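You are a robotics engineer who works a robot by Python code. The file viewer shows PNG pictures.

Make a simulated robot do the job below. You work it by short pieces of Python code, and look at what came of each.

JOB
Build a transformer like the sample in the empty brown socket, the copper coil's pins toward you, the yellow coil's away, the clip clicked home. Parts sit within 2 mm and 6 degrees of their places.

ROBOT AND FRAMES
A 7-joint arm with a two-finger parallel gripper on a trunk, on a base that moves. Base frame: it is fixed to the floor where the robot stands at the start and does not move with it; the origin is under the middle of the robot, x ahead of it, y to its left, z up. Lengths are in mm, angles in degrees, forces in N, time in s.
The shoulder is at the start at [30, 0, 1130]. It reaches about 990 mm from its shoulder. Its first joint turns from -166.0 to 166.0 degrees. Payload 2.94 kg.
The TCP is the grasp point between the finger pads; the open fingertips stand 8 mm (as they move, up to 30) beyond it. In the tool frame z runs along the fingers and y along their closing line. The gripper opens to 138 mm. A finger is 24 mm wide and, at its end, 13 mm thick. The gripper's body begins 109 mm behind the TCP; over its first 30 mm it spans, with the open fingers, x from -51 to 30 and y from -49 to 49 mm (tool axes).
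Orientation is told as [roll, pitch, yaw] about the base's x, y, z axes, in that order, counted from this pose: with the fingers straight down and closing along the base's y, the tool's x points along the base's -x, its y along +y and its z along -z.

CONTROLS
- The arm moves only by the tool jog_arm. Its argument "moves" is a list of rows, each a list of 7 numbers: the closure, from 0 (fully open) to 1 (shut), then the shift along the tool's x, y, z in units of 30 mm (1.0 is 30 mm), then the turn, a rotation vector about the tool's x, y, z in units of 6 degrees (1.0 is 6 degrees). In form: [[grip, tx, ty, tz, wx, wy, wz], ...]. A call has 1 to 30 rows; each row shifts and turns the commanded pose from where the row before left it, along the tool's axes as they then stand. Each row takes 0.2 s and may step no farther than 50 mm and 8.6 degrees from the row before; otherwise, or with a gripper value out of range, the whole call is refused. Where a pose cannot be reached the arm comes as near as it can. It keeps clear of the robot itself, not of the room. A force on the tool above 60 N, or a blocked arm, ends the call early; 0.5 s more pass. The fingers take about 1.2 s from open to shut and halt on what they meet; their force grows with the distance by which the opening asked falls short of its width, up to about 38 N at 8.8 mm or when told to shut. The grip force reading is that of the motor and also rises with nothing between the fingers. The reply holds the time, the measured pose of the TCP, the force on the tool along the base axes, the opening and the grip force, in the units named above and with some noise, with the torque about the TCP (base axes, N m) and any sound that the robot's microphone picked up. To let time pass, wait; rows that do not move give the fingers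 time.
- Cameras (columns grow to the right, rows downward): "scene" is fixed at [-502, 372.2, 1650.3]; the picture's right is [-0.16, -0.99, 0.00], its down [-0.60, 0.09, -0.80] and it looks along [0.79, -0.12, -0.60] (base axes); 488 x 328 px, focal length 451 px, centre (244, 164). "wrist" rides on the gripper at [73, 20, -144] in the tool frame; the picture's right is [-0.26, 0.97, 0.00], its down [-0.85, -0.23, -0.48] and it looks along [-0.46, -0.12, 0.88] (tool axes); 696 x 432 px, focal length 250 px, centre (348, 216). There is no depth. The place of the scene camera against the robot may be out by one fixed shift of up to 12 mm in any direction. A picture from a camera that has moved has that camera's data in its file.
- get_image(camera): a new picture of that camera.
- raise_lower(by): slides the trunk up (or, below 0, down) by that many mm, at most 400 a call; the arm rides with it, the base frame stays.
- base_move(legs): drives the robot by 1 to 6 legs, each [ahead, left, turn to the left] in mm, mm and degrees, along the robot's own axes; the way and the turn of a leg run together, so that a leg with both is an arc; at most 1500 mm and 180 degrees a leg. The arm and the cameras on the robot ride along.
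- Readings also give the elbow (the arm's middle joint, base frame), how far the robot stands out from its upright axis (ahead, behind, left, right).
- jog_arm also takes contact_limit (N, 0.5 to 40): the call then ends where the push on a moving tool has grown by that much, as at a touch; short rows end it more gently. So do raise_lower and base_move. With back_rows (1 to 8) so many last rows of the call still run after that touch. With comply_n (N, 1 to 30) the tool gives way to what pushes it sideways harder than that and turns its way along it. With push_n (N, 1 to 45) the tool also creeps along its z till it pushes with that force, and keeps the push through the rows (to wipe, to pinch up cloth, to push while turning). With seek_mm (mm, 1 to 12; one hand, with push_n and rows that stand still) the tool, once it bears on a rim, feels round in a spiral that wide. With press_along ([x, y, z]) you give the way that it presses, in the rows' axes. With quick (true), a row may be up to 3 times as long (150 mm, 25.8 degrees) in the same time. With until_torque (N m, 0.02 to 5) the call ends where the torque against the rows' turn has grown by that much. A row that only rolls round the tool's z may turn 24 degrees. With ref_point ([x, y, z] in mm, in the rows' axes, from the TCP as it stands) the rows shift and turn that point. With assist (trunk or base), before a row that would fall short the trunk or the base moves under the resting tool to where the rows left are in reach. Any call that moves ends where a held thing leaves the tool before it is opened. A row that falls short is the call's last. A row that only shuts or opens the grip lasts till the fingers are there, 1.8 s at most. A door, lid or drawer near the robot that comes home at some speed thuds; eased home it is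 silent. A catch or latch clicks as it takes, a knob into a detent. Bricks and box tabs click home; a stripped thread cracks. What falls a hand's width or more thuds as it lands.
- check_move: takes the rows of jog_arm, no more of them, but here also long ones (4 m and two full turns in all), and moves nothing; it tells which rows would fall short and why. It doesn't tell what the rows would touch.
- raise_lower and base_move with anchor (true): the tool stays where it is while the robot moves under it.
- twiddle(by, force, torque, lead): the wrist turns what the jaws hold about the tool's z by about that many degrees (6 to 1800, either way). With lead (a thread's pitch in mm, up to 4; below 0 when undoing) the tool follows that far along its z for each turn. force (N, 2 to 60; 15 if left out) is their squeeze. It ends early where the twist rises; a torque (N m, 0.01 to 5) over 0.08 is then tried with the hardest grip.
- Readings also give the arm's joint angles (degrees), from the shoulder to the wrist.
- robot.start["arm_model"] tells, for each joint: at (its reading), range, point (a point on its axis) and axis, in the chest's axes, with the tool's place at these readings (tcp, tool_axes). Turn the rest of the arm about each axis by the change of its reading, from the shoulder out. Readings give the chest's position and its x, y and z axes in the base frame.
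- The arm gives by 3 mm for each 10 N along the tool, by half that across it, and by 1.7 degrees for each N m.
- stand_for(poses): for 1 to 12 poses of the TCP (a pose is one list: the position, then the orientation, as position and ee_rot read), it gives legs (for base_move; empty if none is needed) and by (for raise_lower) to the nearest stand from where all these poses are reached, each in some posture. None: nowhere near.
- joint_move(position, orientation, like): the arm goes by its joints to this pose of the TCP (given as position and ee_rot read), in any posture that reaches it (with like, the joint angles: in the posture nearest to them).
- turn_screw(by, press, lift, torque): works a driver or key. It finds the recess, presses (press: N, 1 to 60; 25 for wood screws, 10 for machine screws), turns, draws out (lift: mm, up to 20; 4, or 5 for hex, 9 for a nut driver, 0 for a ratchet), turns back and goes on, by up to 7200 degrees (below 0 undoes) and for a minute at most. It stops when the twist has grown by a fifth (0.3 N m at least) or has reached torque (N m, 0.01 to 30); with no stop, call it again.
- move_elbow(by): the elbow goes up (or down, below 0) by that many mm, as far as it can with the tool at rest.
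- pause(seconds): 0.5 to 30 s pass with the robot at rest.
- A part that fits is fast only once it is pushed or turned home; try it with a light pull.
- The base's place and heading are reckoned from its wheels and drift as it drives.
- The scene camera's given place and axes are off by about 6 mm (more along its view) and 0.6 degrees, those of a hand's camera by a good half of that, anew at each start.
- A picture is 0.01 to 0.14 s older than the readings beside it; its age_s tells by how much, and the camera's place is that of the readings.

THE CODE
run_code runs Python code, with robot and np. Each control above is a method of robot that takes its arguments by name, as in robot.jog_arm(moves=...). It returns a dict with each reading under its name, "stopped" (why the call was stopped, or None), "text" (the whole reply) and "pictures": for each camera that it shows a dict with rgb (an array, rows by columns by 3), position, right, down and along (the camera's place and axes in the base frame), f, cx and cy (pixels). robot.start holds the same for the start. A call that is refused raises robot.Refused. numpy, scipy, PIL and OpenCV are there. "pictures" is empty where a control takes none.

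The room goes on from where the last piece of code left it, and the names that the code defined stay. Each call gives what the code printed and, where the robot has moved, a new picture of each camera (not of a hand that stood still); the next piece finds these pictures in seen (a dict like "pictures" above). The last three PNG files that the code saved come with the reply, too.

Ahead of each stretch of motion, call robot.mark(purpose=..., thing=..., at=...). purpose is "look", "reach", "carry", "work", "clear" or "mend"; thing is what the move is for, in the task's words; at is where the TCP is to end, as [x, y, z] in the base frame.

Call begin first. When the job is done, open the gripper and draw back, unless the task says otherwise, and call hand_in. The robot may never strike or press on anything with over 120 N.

Request:
begin()

```text
The code runs in /workdir/runs/start0.
t: 0.0
position: [335.4, -114.0, 1096.9]
ee_rot: [0.0, 0.1, 0.0]
force: [-0.1, -0.1, 0.5]
wrist_torque: [0.05, -0.04, -0.03]
width: 138.0
finger_force: 0.1
joint angles: [30.2, -6.2, 8.9, 122.0, 1.1, 64.1, -21.8]
elbow: [30.1, 7.8, 1492.5]
trunk travel left (down, up): [-350.0, 104.0]
robot x, y, heading: [2.5, 1.2, -0.1]
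stands out: [386.0, 283.0, 283.0, 283.0]
chest position: [1.5, -0.1, 1129.6]
chest axes: [[1.0, 0.0, 0.0], [0.0, 1.0, 0.0], [0.0, 0.0, 1.0]]
at 0 s; pictures: scene, wrist
```

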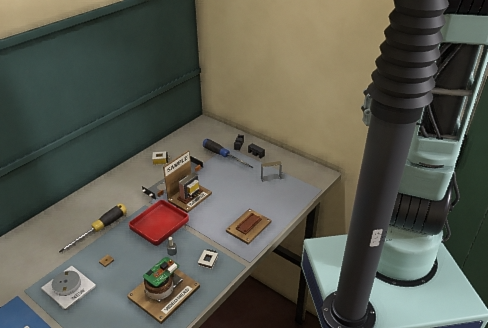

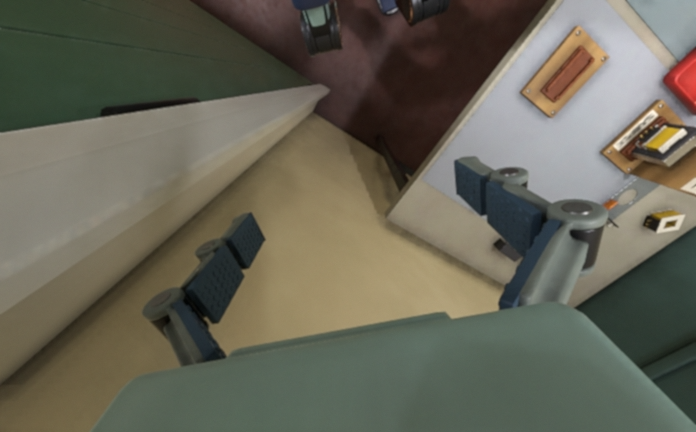

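```python
from PIL import Image
import cv2, json
def pr(d,ind=0):
    for k,v in d.items():
        if k=='pictures':
            for c,p in v.items():
                print(c,{kk:(vv if kk!='rgb' else vv.shape) for kk,vv in p.items()})
        else: print(k,v)
pr(robot.start)
def save(name,img,box=None,s=4):
    if box is not None:
        x0,y0,x1,y1=box; img=img[y0:y1,x0:x1]
    im=cv2.resize(np.ascontiguousarray(img),None,fx=s,fy=s,interpolation=cv2.INTER_CUBIC)
    Image.fromarray(im).save(name)
P=robot.start['pictures']
save('a.png',P['scene']['rgb'],(120,120,320,270),6)
save('b.png',P['wrist']['rgb'],(480,0,696,300),4)
save('c.png',P['scene']['rgb'],(0,100,360,328),3)
```

```text
stopped None
text t: 0.0
position: [335.4, -114.0, 1096.9]
ee_rot: [0.0, 0.1, 0.0]
force: [-0.1, -0.1, 0.5]
wrist_torque: [0.05, -0.04, -0.03]
width: 138.0
finger_force: 0.1
joint angles: [30.2, -6.2, 8.9, 122.0, 1.1, 64.1, -21.8]
elbow: [30.1, 7.8, 1492.5]
trunk travel left (down, up): [-350.0, 104.0]
robot x, y, heading: [2.5, 1.2, -0.1]
stands out: [386.0, 283.0, 283.0, 283.0]
chest position: [1.5, -0.1, 1129.6]
chest axes: [[1.0, 0.0, 0.0], [0.0, 1.0, 0.0], [0.0, 0.0, 1.0]]
t 0.0
position [335.4, -114.0, 1096.9]
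ee_rot [0.0, 0.1, 0.0]
force [-0.1, -0.1, 0.5]
wrist_torque [0.05, -0.04, -0.03]
width 138.0
finger_force 0.1
joint angles [30.2, -6.2, 8.9, 122.0, 1.1, 64.1, -21.8]
elbow [30.1, 7.8, 1492.5]
trunk travel left (down, up) [-350.0, 104.0]
robot x, y, heading [2.5, 1.2, -0.1]
stands out [386.0, 283.0, 283.0, 283.0]
chest position [1.5, -0.1, 1129.6]
chest axes [[1.0, 0.0, 0.0], [0.0, 1.0, 0.0], [0.0, 0.0, 1.0]]
scene {'position': array([-502. ,  372.2, 1650.3]), 'right': array([-0.1561, -0.9877,  0.    ]), 'down': array([-0.5967,  0.0943, -0.7969]), 'along': array([ 0.7872, -0.1244, -0.6041]), 'f': 450.6, 'cx': 244.0, 'cy': 164.0, 'age_s': 0.103, 'rgb': (328, 488, 3)}
wrist {'position': array([ 262. ,  -95.5, 1242.2]), 'right': array([ 2.629e-01,  9.648e-01, -9.000e-04]), 'down': array([ 0.8485, -0.2308,  0.4761]), 'along': array([ 0.4592, -0.1259, -0.8793]), 'f': 250.5, 'cx': 348.0, 'cy': 216.0, 'age_s': 0.027, 'rgb': (432, 696, 3)}
arm_model {'at': [30.16, -6.19, 8.87, 121.98, 1.06, 64.11, -21.82], 'range': [[-164.0, 164.0], [-84.0, 118.0], [-147.0, 147.0], [2.0, 147.0], [-164.0, 164.0], [-115.0, 115.0], [-172.0, 172.0]], 'point': [[30.0, 0.0, -140.0], [30.0, 0.0, 0.0], [19.9, 5.8, 107.4], [28.2, 7.2, 361.5], [135.8, -35.2, 343.5], [334.7, -114.8, 239.6], [334.7, -114.8, 169.6]], 'axis': [[0.0, 0.0, -1.0], [0.5025, 0.8646, 0.0], [-0.0931, 0.0541, 0.9942], [0.3639, 0.9313, -0.0166], [0.8354, -0.3343, -0.4363], [0.3715, 0.9284, 0.0001], [0.0003, 0.0, -1.0]], 'slides': [False, False, False, False, False, False, False], 'tcp': [334.8, -114.8, -32.4], 'tool_axes': [[-1.0, -0.0001, -0.0003], [-0.0001, 1.0, 0.0], [0.0003, 0.0, -1.0]]}
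at 0 s; pictures: a.png, b.png, c.png
```

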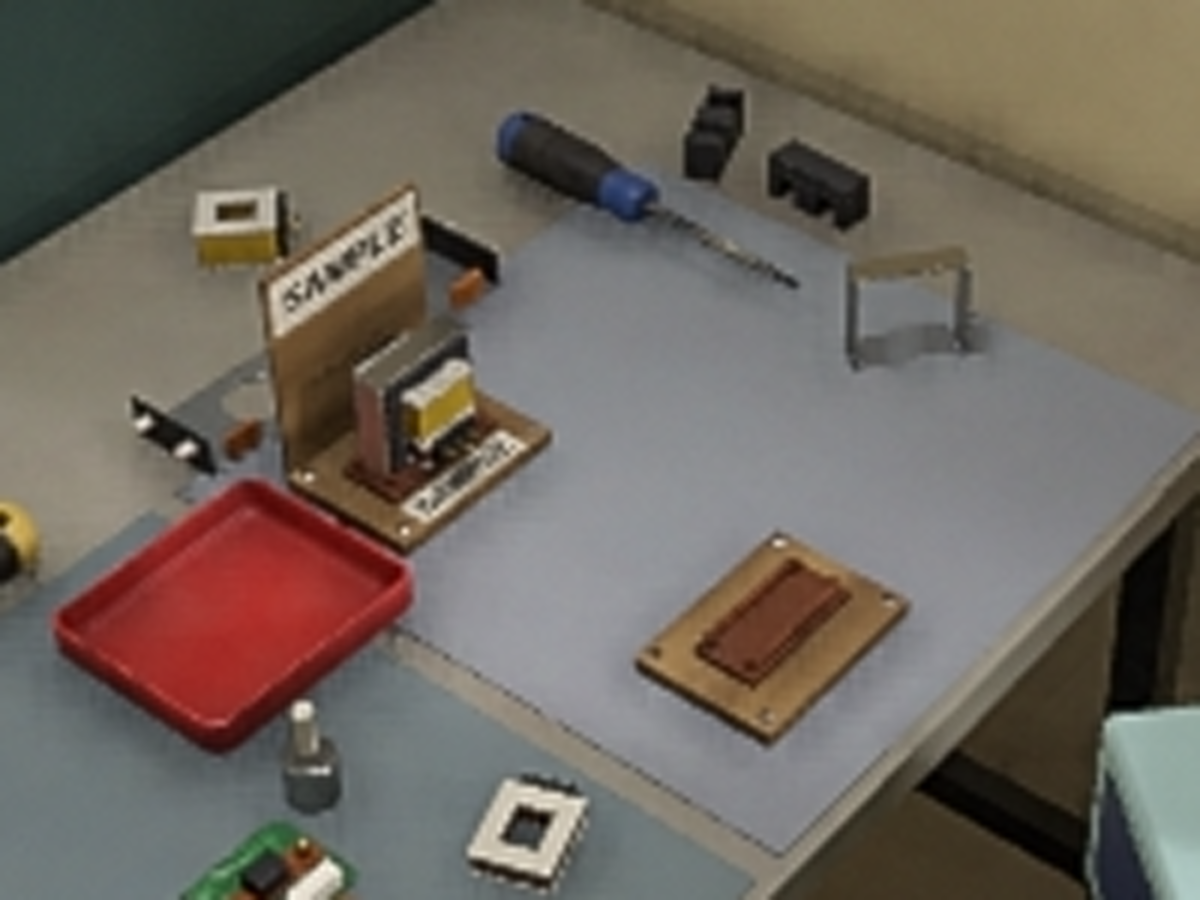

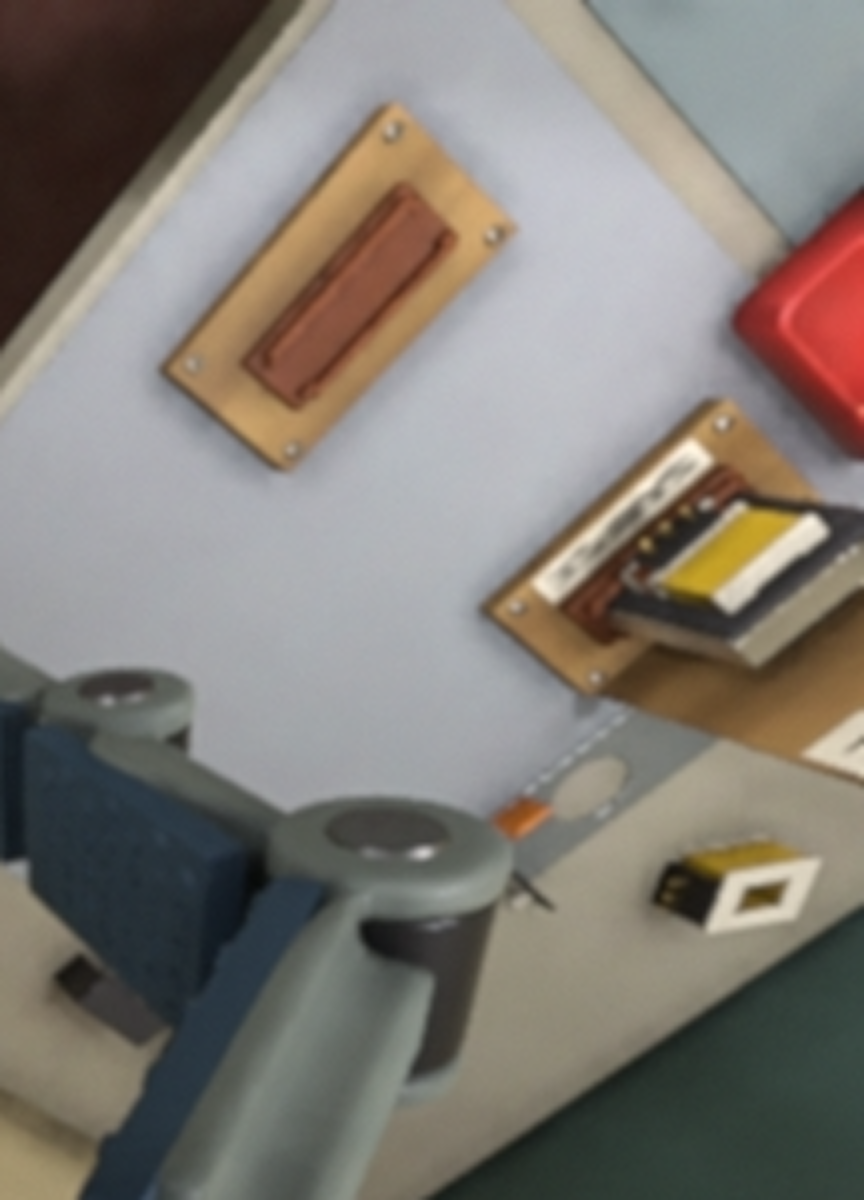

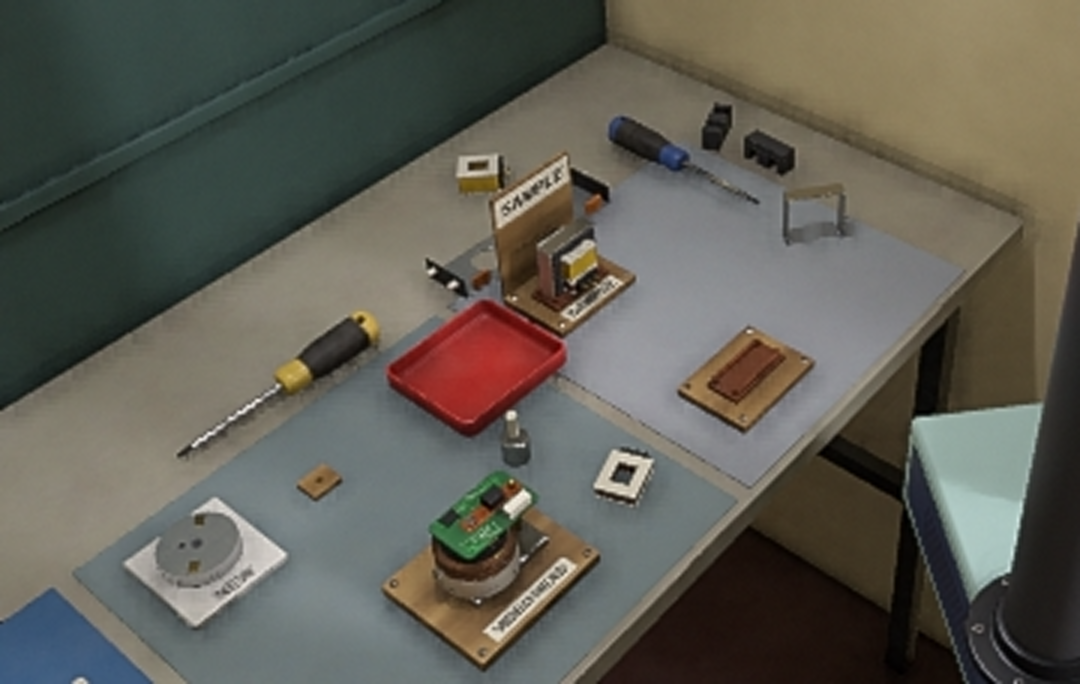

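```python
def ray(c,u,v):
    d=np.array(c['along'])+np.array(c['right'])*(u-c['cx'])/c['f']+np.array(c['down'])*(v-c['cy'])/c['f']
    return np.array(c['position'],float),d/np.linalg.norm(d)
def tri(obs):
    A=np.zeros((3,3));b=np.zeros(3);R=[]
    for c,u,v in obs:
        o,d=ray(c,u,v);M=np.eye(3)-np.outer(d,d);A+=M;b+=M@o;R.append((o,M))
    p=np.linalg.solve(A,b)
    return p,[round(float(np.linalg.norm(M@(p-o))),1) for o,M in R]
def onz(c,u,v,z):
    o,d=ray(c,u,v);return o+d*(z-o[2])/d[2]
def proj(c,p):
    q=np.array(p,float)-c['position'];z=q@c['along']
    return np.array([c['cx']+c['f']*(q@c['right'])/z,c['cy']+c['f']*(q@c['down'])/z])
np.set_printoptions(precision=1,suppress=True)
S0=P['scene'];W0=P['wrist']
sa=lambda x,y:(S0,120+x/6,120+y/6)
wb=lambda x,y:(W0,480+x/4,y/4)
for n,a,b in [('s1',(780,541),(192,364)),('s2',(889,601),(292,451)),('s3',(767,716),(493,236)),('s4',(655,652),(393,130)),
  ('t1',(780,541),(292,451)),('t2',(889,601),(192,364)),('t3',(767,716),(393,130)),('t4',(655,652),(493,236)),
  ('samp',(404,531),(724,424)),('coil',(237,211),(763,895))]:
    print(n,tri([sa(*a),wb(*b)]))
print('corner',tri([(S0,341,173),(W0,387,216)]))
```

```text
s1 (array([368.9, 199.6, 798.3]), [25.5, 25.5])
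s2 (array([369.8, 184.5, 811.9]), [26.3, 26.3])
s3 (array([314.2, 249.4, 806.4]), [26.4, 26.4])
s4 (array([306.4, 264.9, 800.1]), [25.5, 25.5])
t1 (array([394.3, 214.3, 802.1]), [0.6, 0.6])
t2 (array([349.8, 172.8, 801.1]), [1.2, 1.2])
t3 (array([289.8, 237.8, 800.5]), [1.0, 1.0])
t4 (array([334.9, 279.7, 800.1]), [0.5, 0.5])
samp (array([430.3, 383.7, 799.7]), [0.4, 0.4])
coil (array([671.8, 455.5, 814.2]), [1.7, 1.7])
corner (array([509.7, -84.1, 805.4]), [0.9, 0.9])
at 0 s; pictures: none, as the robot has not moved
```

```python
def ortho(c,z,x0,x1,y0,y1,s=2,grid=50):
    # image up = +x , image left = +y
    xs=np.arange(x1,x0,-1/s);ys=np.arange(y1,y0,-1/s)
    X,Y=np.meshgrid(xs,ys,indexing='ij')
    Q=np.stack([X,Y,np.full_like(X,z)],-1)-c['position']
    zz=Q@c['along'];u=c['cx']+c['f']*(Q@c['right'])/zz;v=c['cy']+c['f']*(Q@c['down'])/zz
    im=cv2.remap(np.ascontiguousarray(c['rgb']),(u-.5).astype('f'),(v-.5).astype('f'),cv2.INTER_CUBIC)
    if grid:
        for x in range(int(np.ceil(x0/grid)*grid),int(x1),grid):
            r=int((x1-x)*s);cv2.line(im,(0,r),(12,r),(255,255,0),1);cv2.putText(im,str(x),(14,r+4),0,.4,(255,255,0),1)
            for y in range(int(np.ceil(y0/grid)*grid),int(y1),grid):
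                cv2.drawMarker(im,(int((y1-y)*s),r),(0,255,255),0,5,1)
        for y in range(int(np.ceil(y0/grid)*grid),int(y1),grid):
            cv2.putText(im,str(y),(int((y1-y)*s)-10,12),0,.4,(255,255,0),1)
    return im
Image.fromarray(ortho(S0,793,0,850,-150,750,1.3)).save('a.png')
Image.fromarray(ortho(W0,793,200,750,50,550,2)).save('b.png')
```

```text
at 0 s; pictures: a.png, b.png
```

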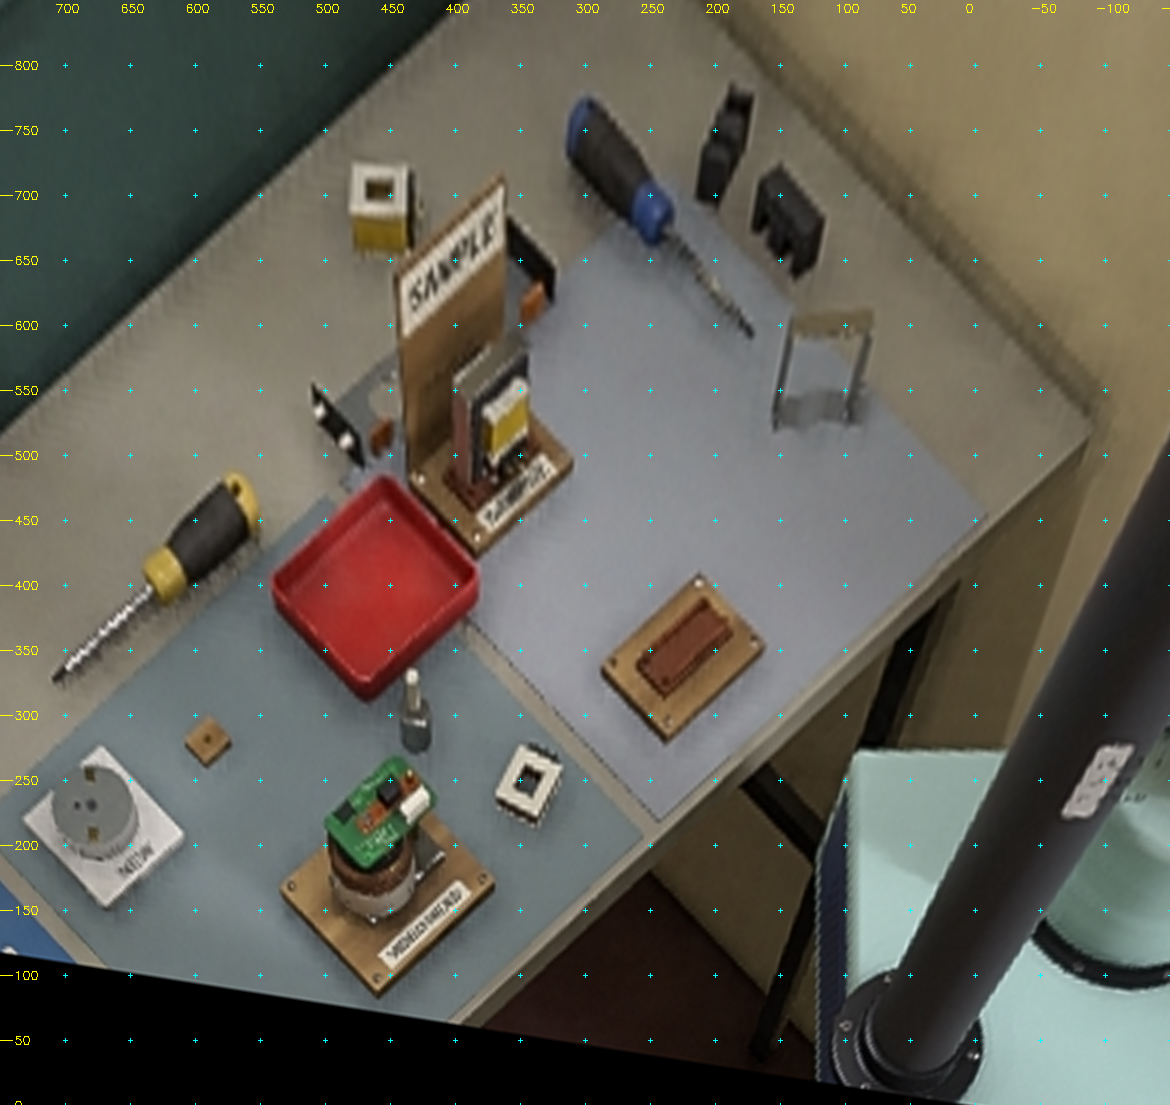

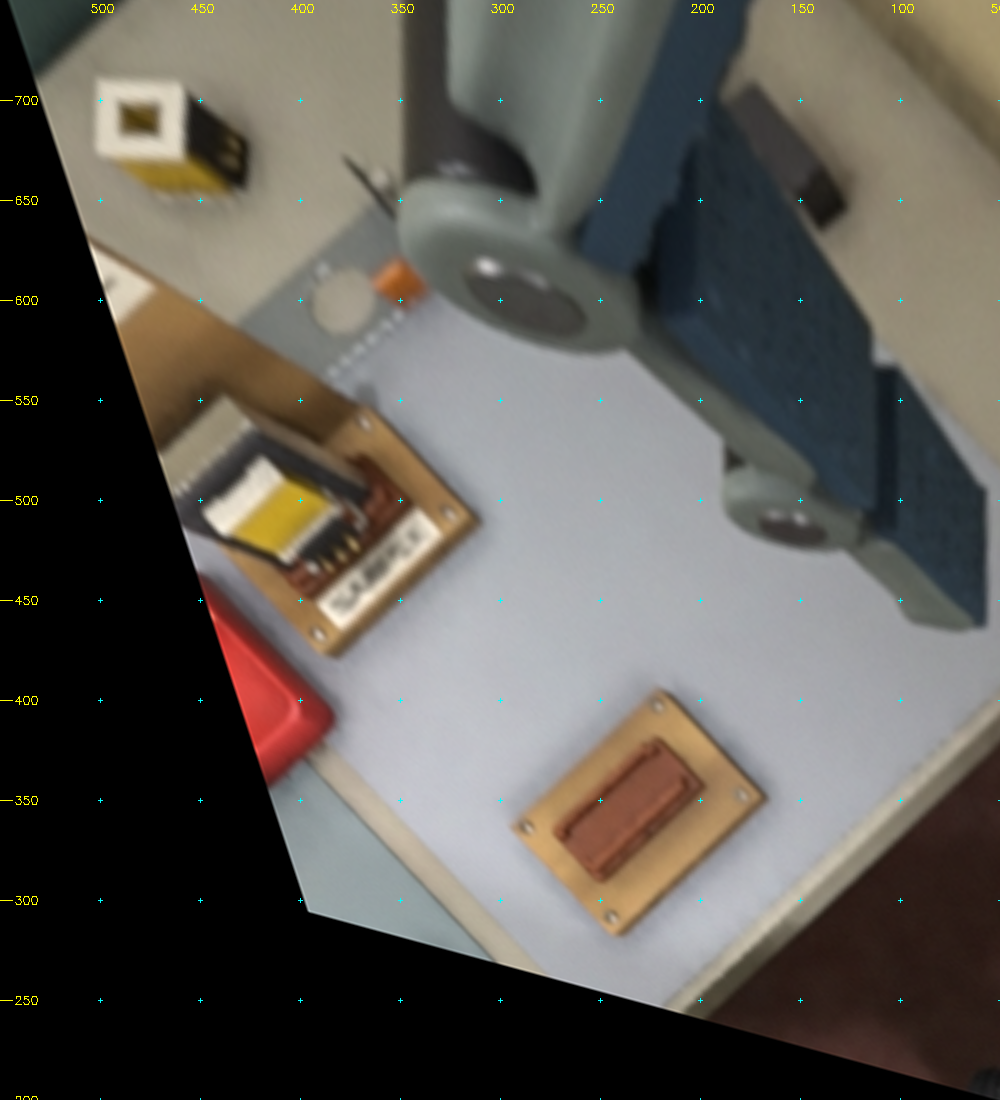

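```python
def avg(cam,n=6):
    ps=[robot.get_image(camera=cam)['pictures'][cam] for i in range(n)]
    c=dict(ps[-1]);c['rgb']=np.clip(np.mean([p['rgb'].astype(float) for p in ps],0)+.5,0,255).astype(np.uint8)
    for k in ['position','right','down','along']: c[k]=np.mean([p[k] for p in ps],0)
    return c
S0=avg('scene',8);W0=avg('wrist',6)
save('a.png',S0['rgb'],None,2.5)
save('b.png',S0['rgb'],(145,125,295,215),8)
save('c.png',S0['rgb'],(180,200,280,280),10)
for p in [[672,455,840,0,0,0],[715,195,840,0,0,0],[665,145,840,0,0,42],[342,226,850,0,0,42],[243,340,830,0,0,42]]:
    r=robot.stand_for(poses=[p]);print(p,r['text'])
r=robot.stand_for(poses=[[672,455,840,0,0,0],[715,195,840,0,0,0],[665,145,840,0,0,42],[342,226,850,0,0,42],[243,340,830,0,0,42]]);print(r)
```

```text
[672, 455, 840, 0, 0, 0] legs: [[225.0, 150.0, 0.0], [0.0, 0.0, 15.0]]
by: -300.0
[715, 195, 840, 0, 0, 0] legs: [[225.0, 150.0, 0.0], [0.0, 0.0, 15.0]]
by: -300.0
[665, 145, 840, 0, 0, 42] legs: [[75.0, 75.0, 0.0]]
by: 0.0
[342, 226, 850, 0, 0, 42] legs: []
by: 0.0
[243, 340, 830, 0, 0, 42] legs: []
by: 0.0
{'stopped': None, 'text': 'legs: [[225.0, 150.0, 0.0], [0.0, 0.0, 15.0]]\nby: -300.0', 'legs': [[225.0, 150.0, 0.0], [0.0, 0.0, 15.0]], 'by': -300.0, 'pictures': {}}
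at 0 s; pictures: scene, wrist, a.png, b.png, c.png
```

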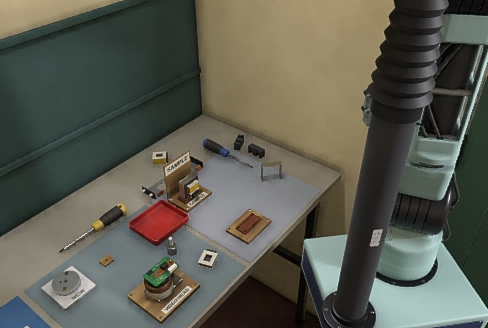

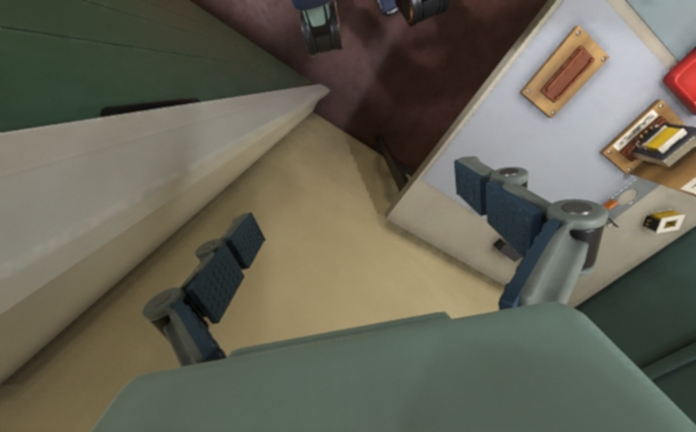

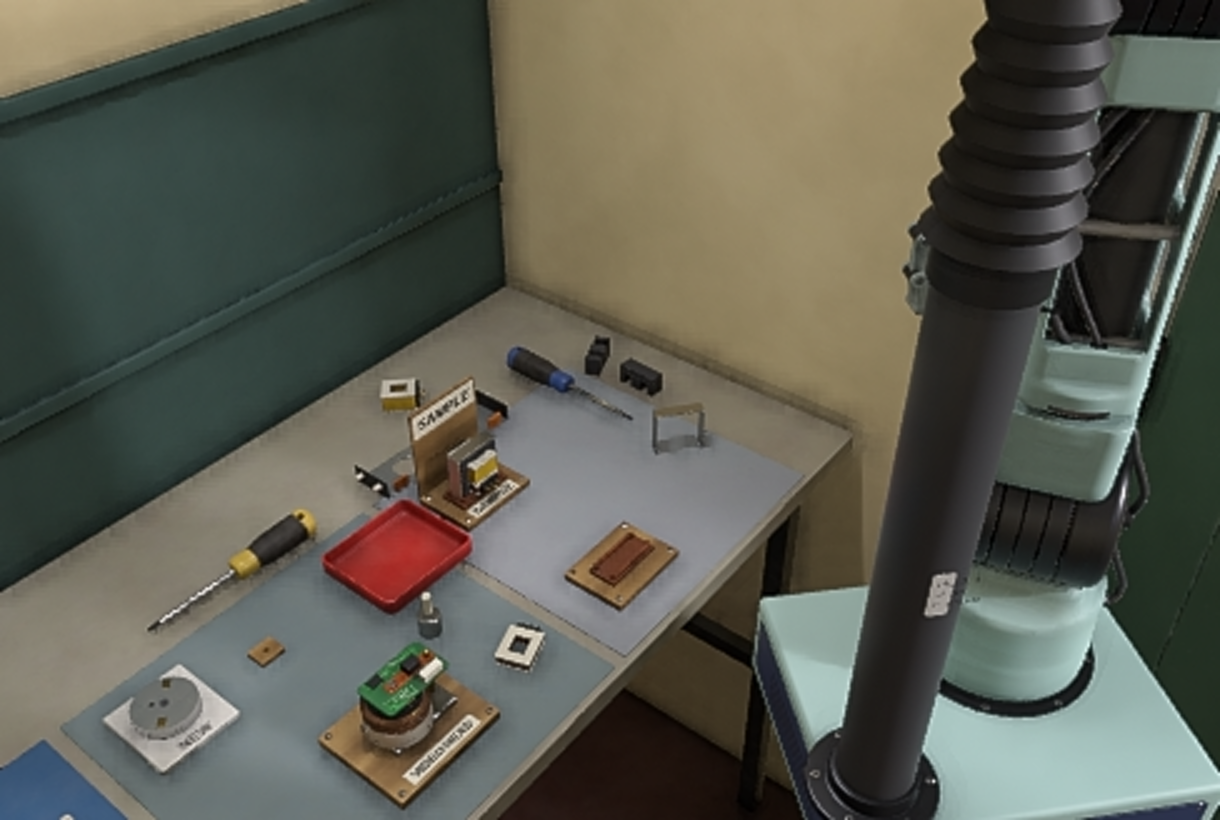

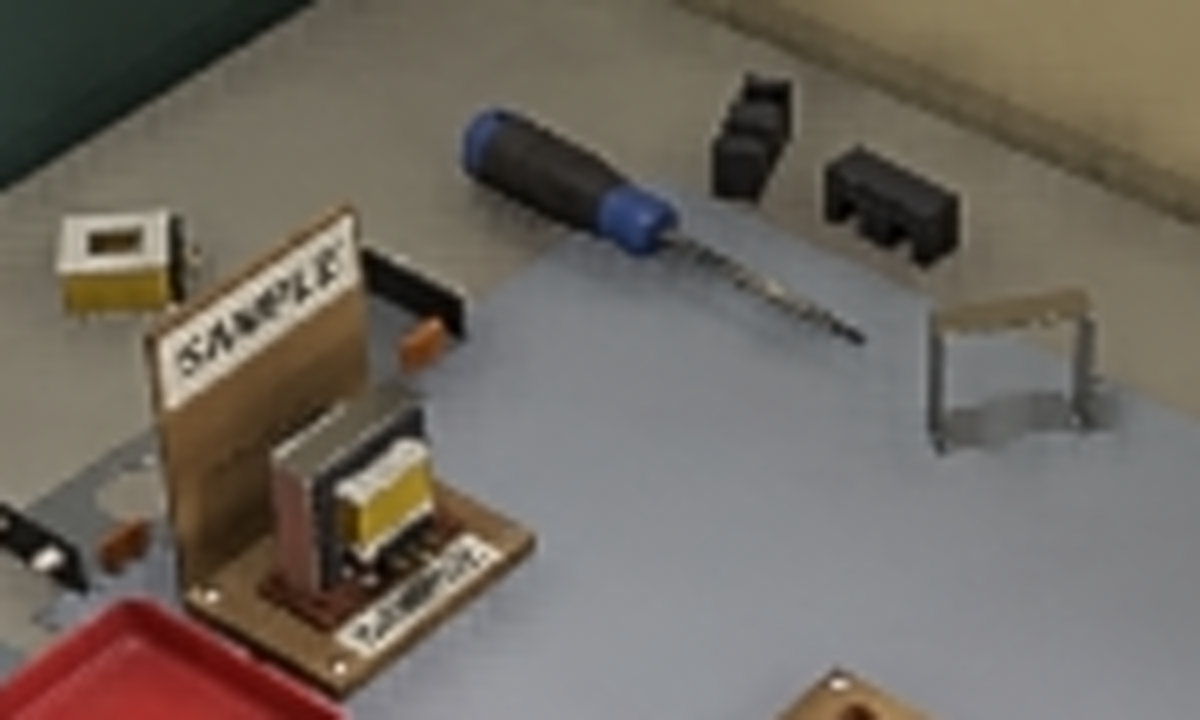

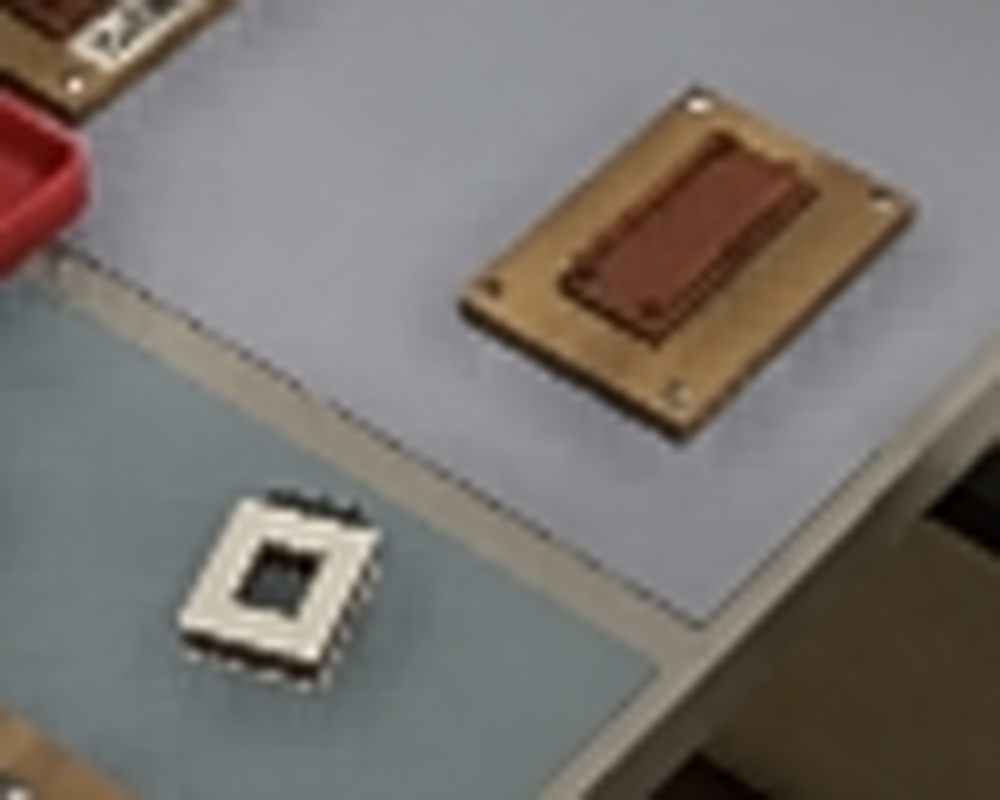

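```python
for z in [750,800,850,900]:
    print(z,'armbase',onz(S0,1015/2.5,668/2.5,z),'box',onz(S0,760/2.5,598/2.5,z),onz(S0,1100/2.5,580/2.5,z),onz(S0,810/2.5,800/2.5,z),'pole',onz(S0,872/2.5,775/2.5,z))
print('leg foot',onz(S0,750/2.5,808/2.5,0), tri([(S0,750/2.5,808/2.5),(W0,380,138)]))
for z in [0,50,100,150]: print('wheels',z,onz(W0,322,45,z),onz(W0,425,12,z),onz(W0,388,8,z))
print('floor corner',onz(W0,315,112,0),onz(W0,328,90,0),onz(W0,380,150,0))
save('a.png',W0['rgb'],(250,0,520,230),4)
am=robot.start['arm_model']
from scipy.spatial.transform import Rotation as Rot
def fk(q,chest=np.array([1.5,-.1,1129.6])):
    T=np.eye(4);pts=[]
    for i in range(7):
        a=np.array(am['axis'][i]);a=a/np.linalg.norm(a);p=np.array(am['point'][i])
        pts.append((T@np.r_[p,1])[:3]+chest)
        R=Rot.from_rotvec(a*np.radians(q[i]-am['at'][i])).as_matrix()
        M=np.eye(4);M[:3,:3]=R;M[:3,3]=p-R@p;T=T@M
    return (T@np.r_[am['tcp'],1])[:3]+chest,T[:3,:3]@np.array(am['tool_axes']).T,pts
print(fk(am['at'])[0]); print(fk([0,0,0,0,0,0,0]))
```

```text
750 armbase [ 178.3 -151.9  750. ] box [312.5  78.8 750. ] [ 280.1 -298.7  750. ] [ 63.7  98.9 750. ] pole [ 80.1  34.4 750. ]
800 armbase [ 140.5 -122.8  800. ] box [267.2  95.1 800. ] [ 236.7 -261.4  800. ] [ 32.3 114.1 800. ] pole [ 47.8  53.1 800. ]
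850 armbase [102.8 -93.7 850. ] box [222.  111.4 850. ] [ 193.2 -224.2  850. ] [  0.8 129.3 850. ] pole [ 15.5  71.9 850. ]
900 armbase [ 65.  -64.6 900. ] box [176.8 127.7 900. ] [ 149.8 -186.9  900. ] [-30.6 144.5 900. ] pole [-16.9  90.7 900. ]
leg foot [535.9 -26.3   0. ] (array([530.9, -17.9,  15.1]), [6.4, 6.4])
wheels 0 [ 110.1 -166.1    0. ] [114. 256.   0.] [ 63.8 118.7   0. ]
wheels 50 [ 116.2 -163.3   50. ] [120.  241.9  50. ] [ 71.8 110.1  50. ]
wheels 100 [ 122.3 -160.5  100. ] [125.9 227.7 100. ] [ 79.8 101.4 100. ]
wheels 150 [ 128.4 -157.6  150. ] [131.9 213.6 150. ] [ 87.8  92.8 150. ]
floor corner [ 345.4 -276.8    0. ] [ 274.7 -191.9    0. ] [594.8 -23.6   0. ]
[ 336.3 -114.9 1097.2]
(array([  31.6,   -0.1, 2111.6]), array([[ 1., -0.,  0.],
       [ 0.,  1., -0.],
       [-0.,  0.,  1.]]), [array([ 31.5,  -0.1, 989.6]), array([  31.5,   -0.1, 1129.6]), array([  31.5,   -0.2, 1237.6]), array([  65.8,   -0.1, 1489.6]), array([  31.5,   -0.1, 1601.5]), array([  31.6,   -0.1, 1839.6]), array([  31.6,   -0.1, 1909.6])])
at 0 s; pictures: a.png
```

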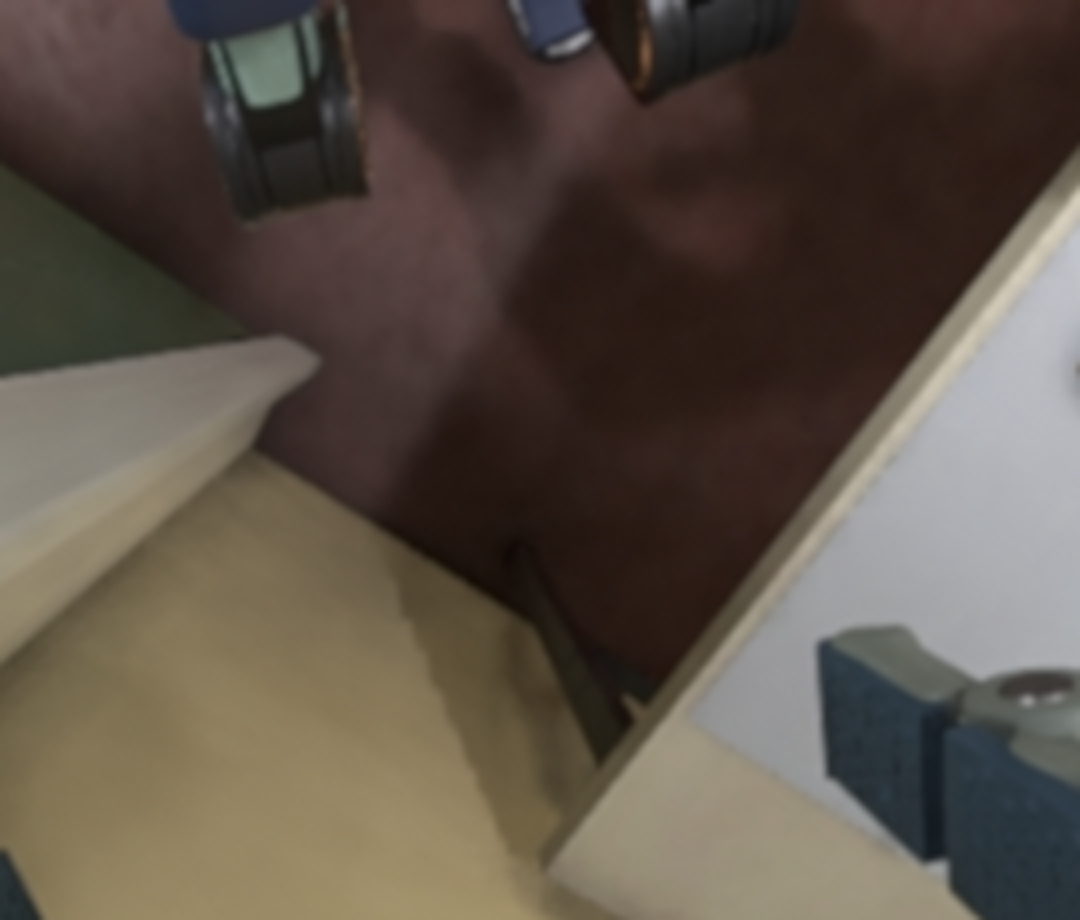

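```python
robot.mark(purpose="reach",thing="lower E core",at=[393,209,1097])
r=robot.base_move(legs=[[90,42,42]])
print(r['text'])
```

```text
t: 2.5
position: [390.1, 206.9, 1096.8]
ee_rot: [0.1, 0.0, 41.7]
force: [-0.3, 0.0, -0.3]
wrist_torque: [0.01, -0.02, -0.03]
width: 138.0
finger_force: 0.1
joint angles: [30.2, -6.2, 8.9, 122.0, 1.0, 64.1, -21.8]
elbow: [79.8, 90.1, 1492.3]
trunk travel left (down, up): [-350.0, 104.0]
robot x, y, heading: [61.8, 70.6, 41.6]
stands out: [386.0, 283.0, 283.0, 283.0]
chest position: [66.0, 69.4, 1130.4]
chest axes: [[0.747, 0.6648, 0.0001], [-0.6648, 0.747, 0.0002], [0.0001, -0.0002, 1.0]]
at 2 s; pictures: scene, wrist
```

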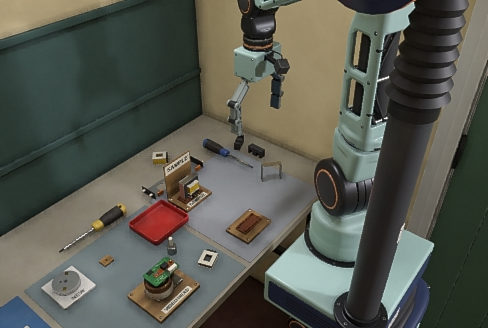

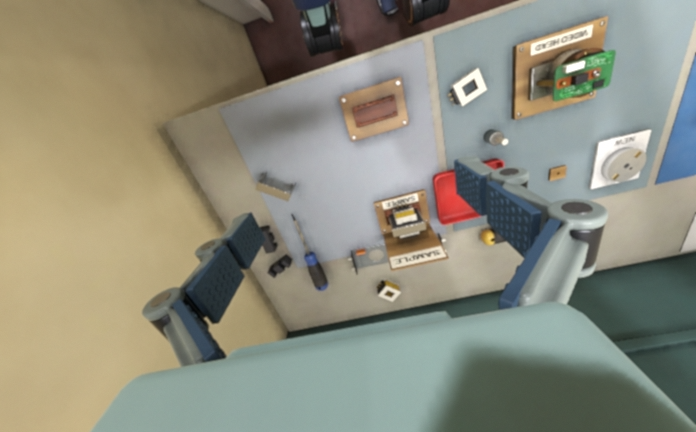

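```python
W1=avg('wrist',6);S1=avg('scene',4)
def savew(name,c,box=None,s=4):
    img=c['rgb']
    if box is not None:
        x0,y0,x1,y1=box; img=img[y0:y1,x0:x1]
    save(name,img,None,s)
savew('a.png',W1,(230,150,450,310),6)
savew('b.png',W1,(330,60,500,150),7)
Image.fromarray(ortho(W1,793,180,850,0,560,1.8)).save('c.png')
print({k:v for k,v in W1.items() if k!='rgb'})
```

```text
{'position': array([ 322.5,  171.7, 1242.7]), 'right': array([-0.4,  0.9, -0. ]), 'down': array([0.8, 0.4, 0.5]), 'along': array([ 0.4,  0.2, -0.9]), 'f': 250.5, 'cx': 348.0, 'cy': 216.0, 'age_s': 0.033}
at 2 s; pictures: a.png, b.png, c.png
```

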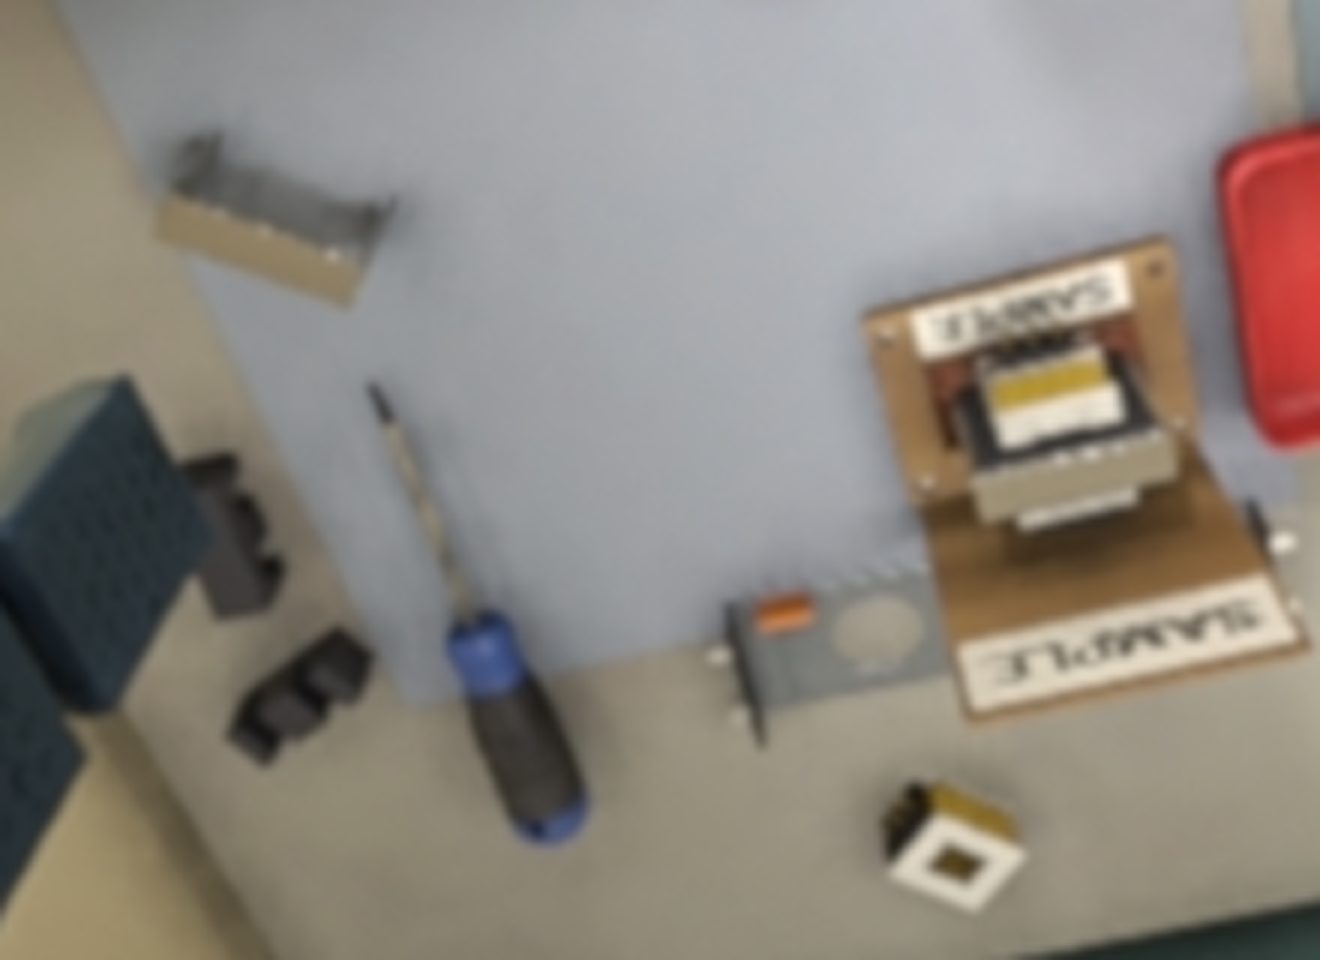

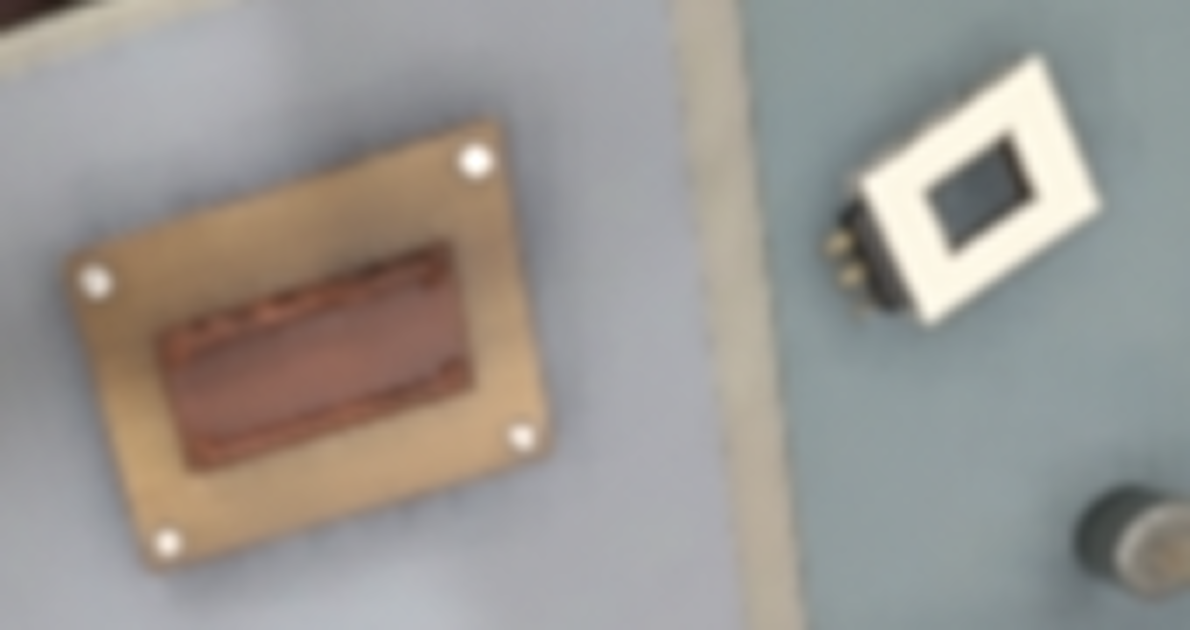

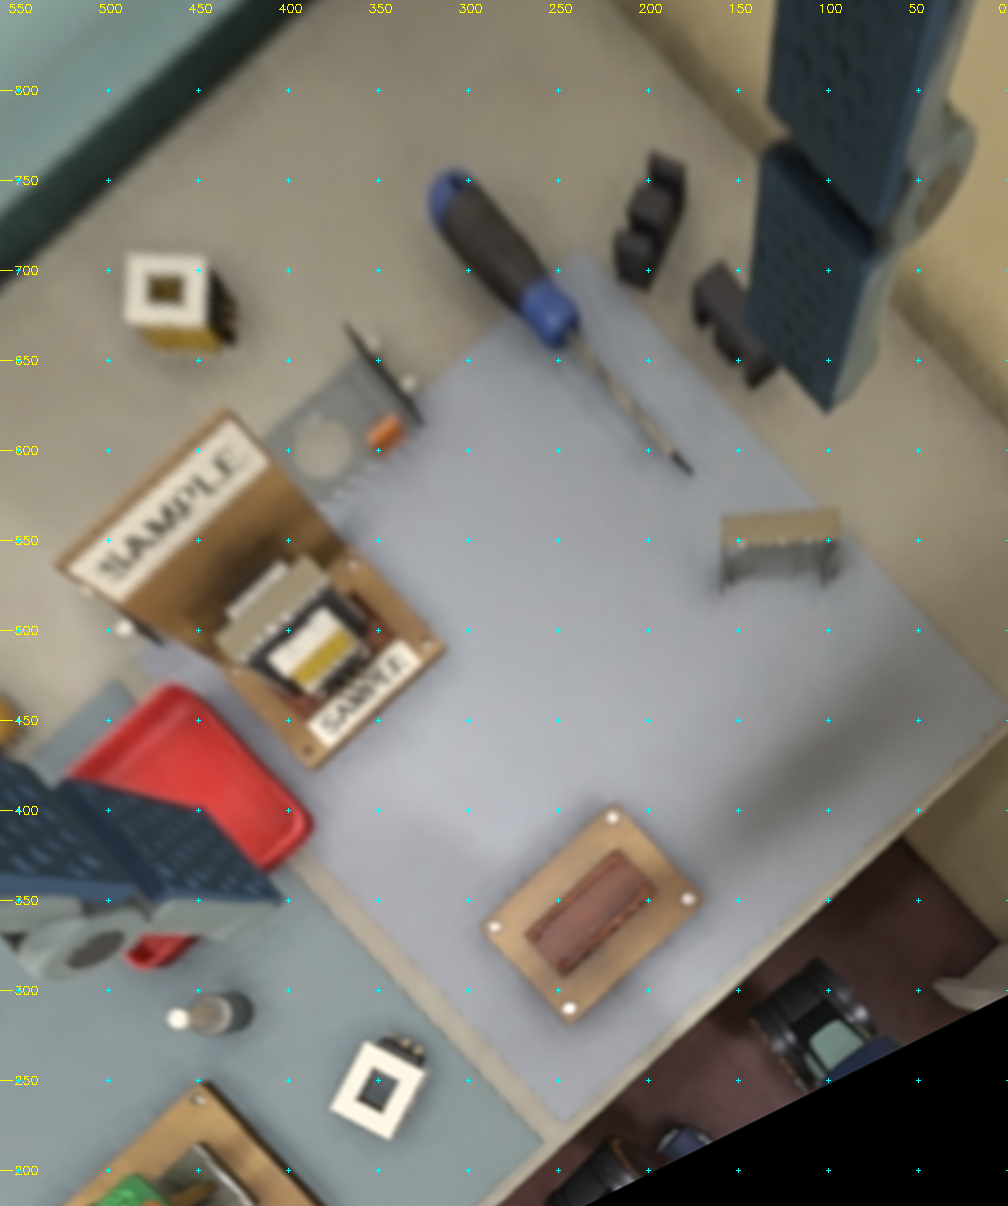

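```python
wa=lambda x,y:(W1,230+x/6,150+y/6)
wbb=lambda x,y:(W1,330+x/7,60+y/7)
print('screws')
for a,b,c in [((780,541),(292,451),(167,543)),((889,601),(192,364),(95,283)),((767,716),(393,130),(476,160)),((655,652),(493,236),(521,436))]:
    print(tri([sa(*a),wb(*b),wbb(*c)]),tri([wb(*b),wbb(*c)]))
print('near corner',tri([(S0,341,173),(W0,387,216),(W1,165,123)]))
print('far corner',tri([(S0,203,114),(W1,290,331)]))
for uv in [(245,28),(255,55),(266,82)]: print('floor/wall',onz(W1,*uv,0))
for uv in [(315,112),(380,150),(345,130)]: print('floor/wall0',onz(W0,*uv,0))
sc=lambda x,y:(S0,145+x/8,125+y/8)
print('sign top L',tri([sc(150,340),wa(1310,650)]),'R',tri([sc(352,205),wa(970,720)]))
print('clip top', tri([sc(930,315),wa(347,308)]),tri([sc(1085,290),wa(155,237)]))
print('sample clip', tri([sc(272,455),wa(1178,475)]), tri([sc(290,475),wa(1170,435)]))
print('coreA', tri([sc(748,75),wa(262,765)]),tri([sc(793,82),wa(228,735)]))
print('coreB', tri([sc(825,165),wa(270,610)]),tri([sc(858,147),wa(220,618)]))
print('yellow', tri([sc(115,242),wa(957,863)]))
print('copper', tri([(S0,180+280/10,200+578/10),wbb(980,193)]))
savew('a.png',W1,(140,0,340,350),3)
savew('b.png',S1,(170,0,400,200),5)
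```

```text
screws
(array([394.7, 216. , 801.4]), [2.2, 0.7, 2.7]) (array([396.1, 219.2, 795.9]), [0.5, 0.5])
(array([350.5, 174.7, 799.9]), [2.9, 0.5, 2.9]) (array([351.4, 177.6, 795.3]), [0.4, 0.4])
(array([290.2, 239.7, 799.9]), [2.6, 0.6, 2.9]) (array([290.4, 243.4, 794.5]), [0.5, 0.5])
(array([335.1, 281. , 800. ]), [1.7, 0.6, 2.1]) (array([335.7, 284.2, 795.6]), [0.3, 0.3])
near corner (array([517.2, -83.4, 795.4]), [5.7, 1.0, 5.4])
far corner (array([920.8, 297. , 801.4]), [3.1, 3.1])
floor/wall [ 340.6 -281.7   -0. ]
floor/wall [ 411.7 -219.5    0. ]
floor/wall [ 487.3 -147.7    0. ]
floor/wall0 [ 345.4 -276.8    0. ]
floor/wall0 [594.8 -23.6   0. ]
floor/wall0 [ 458.3 -164.9    0. ]
sign top L (array([479.9, 435.6, 911. ]), [0.1, 0.1]) R (array([541.5, 363.4, 914.5]), [0.7, 0.7])
clip top (array([532.8, 158.9, 849.3]), [1.5, 1.5]) (array([534.2, 102. , 852.7]), [3.0, 3.0])
sample clip (array([467.4, 398.5, 865.5]), [0.9, 0.9]) (array([459.5, 392.2, 861.4]), [2.0, 2.0])
coreA (array([730. , 195.3, 829.2]), [0.7, 0.7]) (array([718.2, 179.2, 832.4]), [0.3, 0.3])
coreB (array([662.8, 175. , 828.6]), [0.2, 0.2]) (array([672.9, 160.4, 829.1]), [0.7, 0.7])
yellow (array([673.5, 455.7, 813.3]), [1.4, 1.4])
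copper (array([244.9, 345.4, 800.3]), [2.0, 2.0])
at 2 s; pictures: a.png, b.png
```

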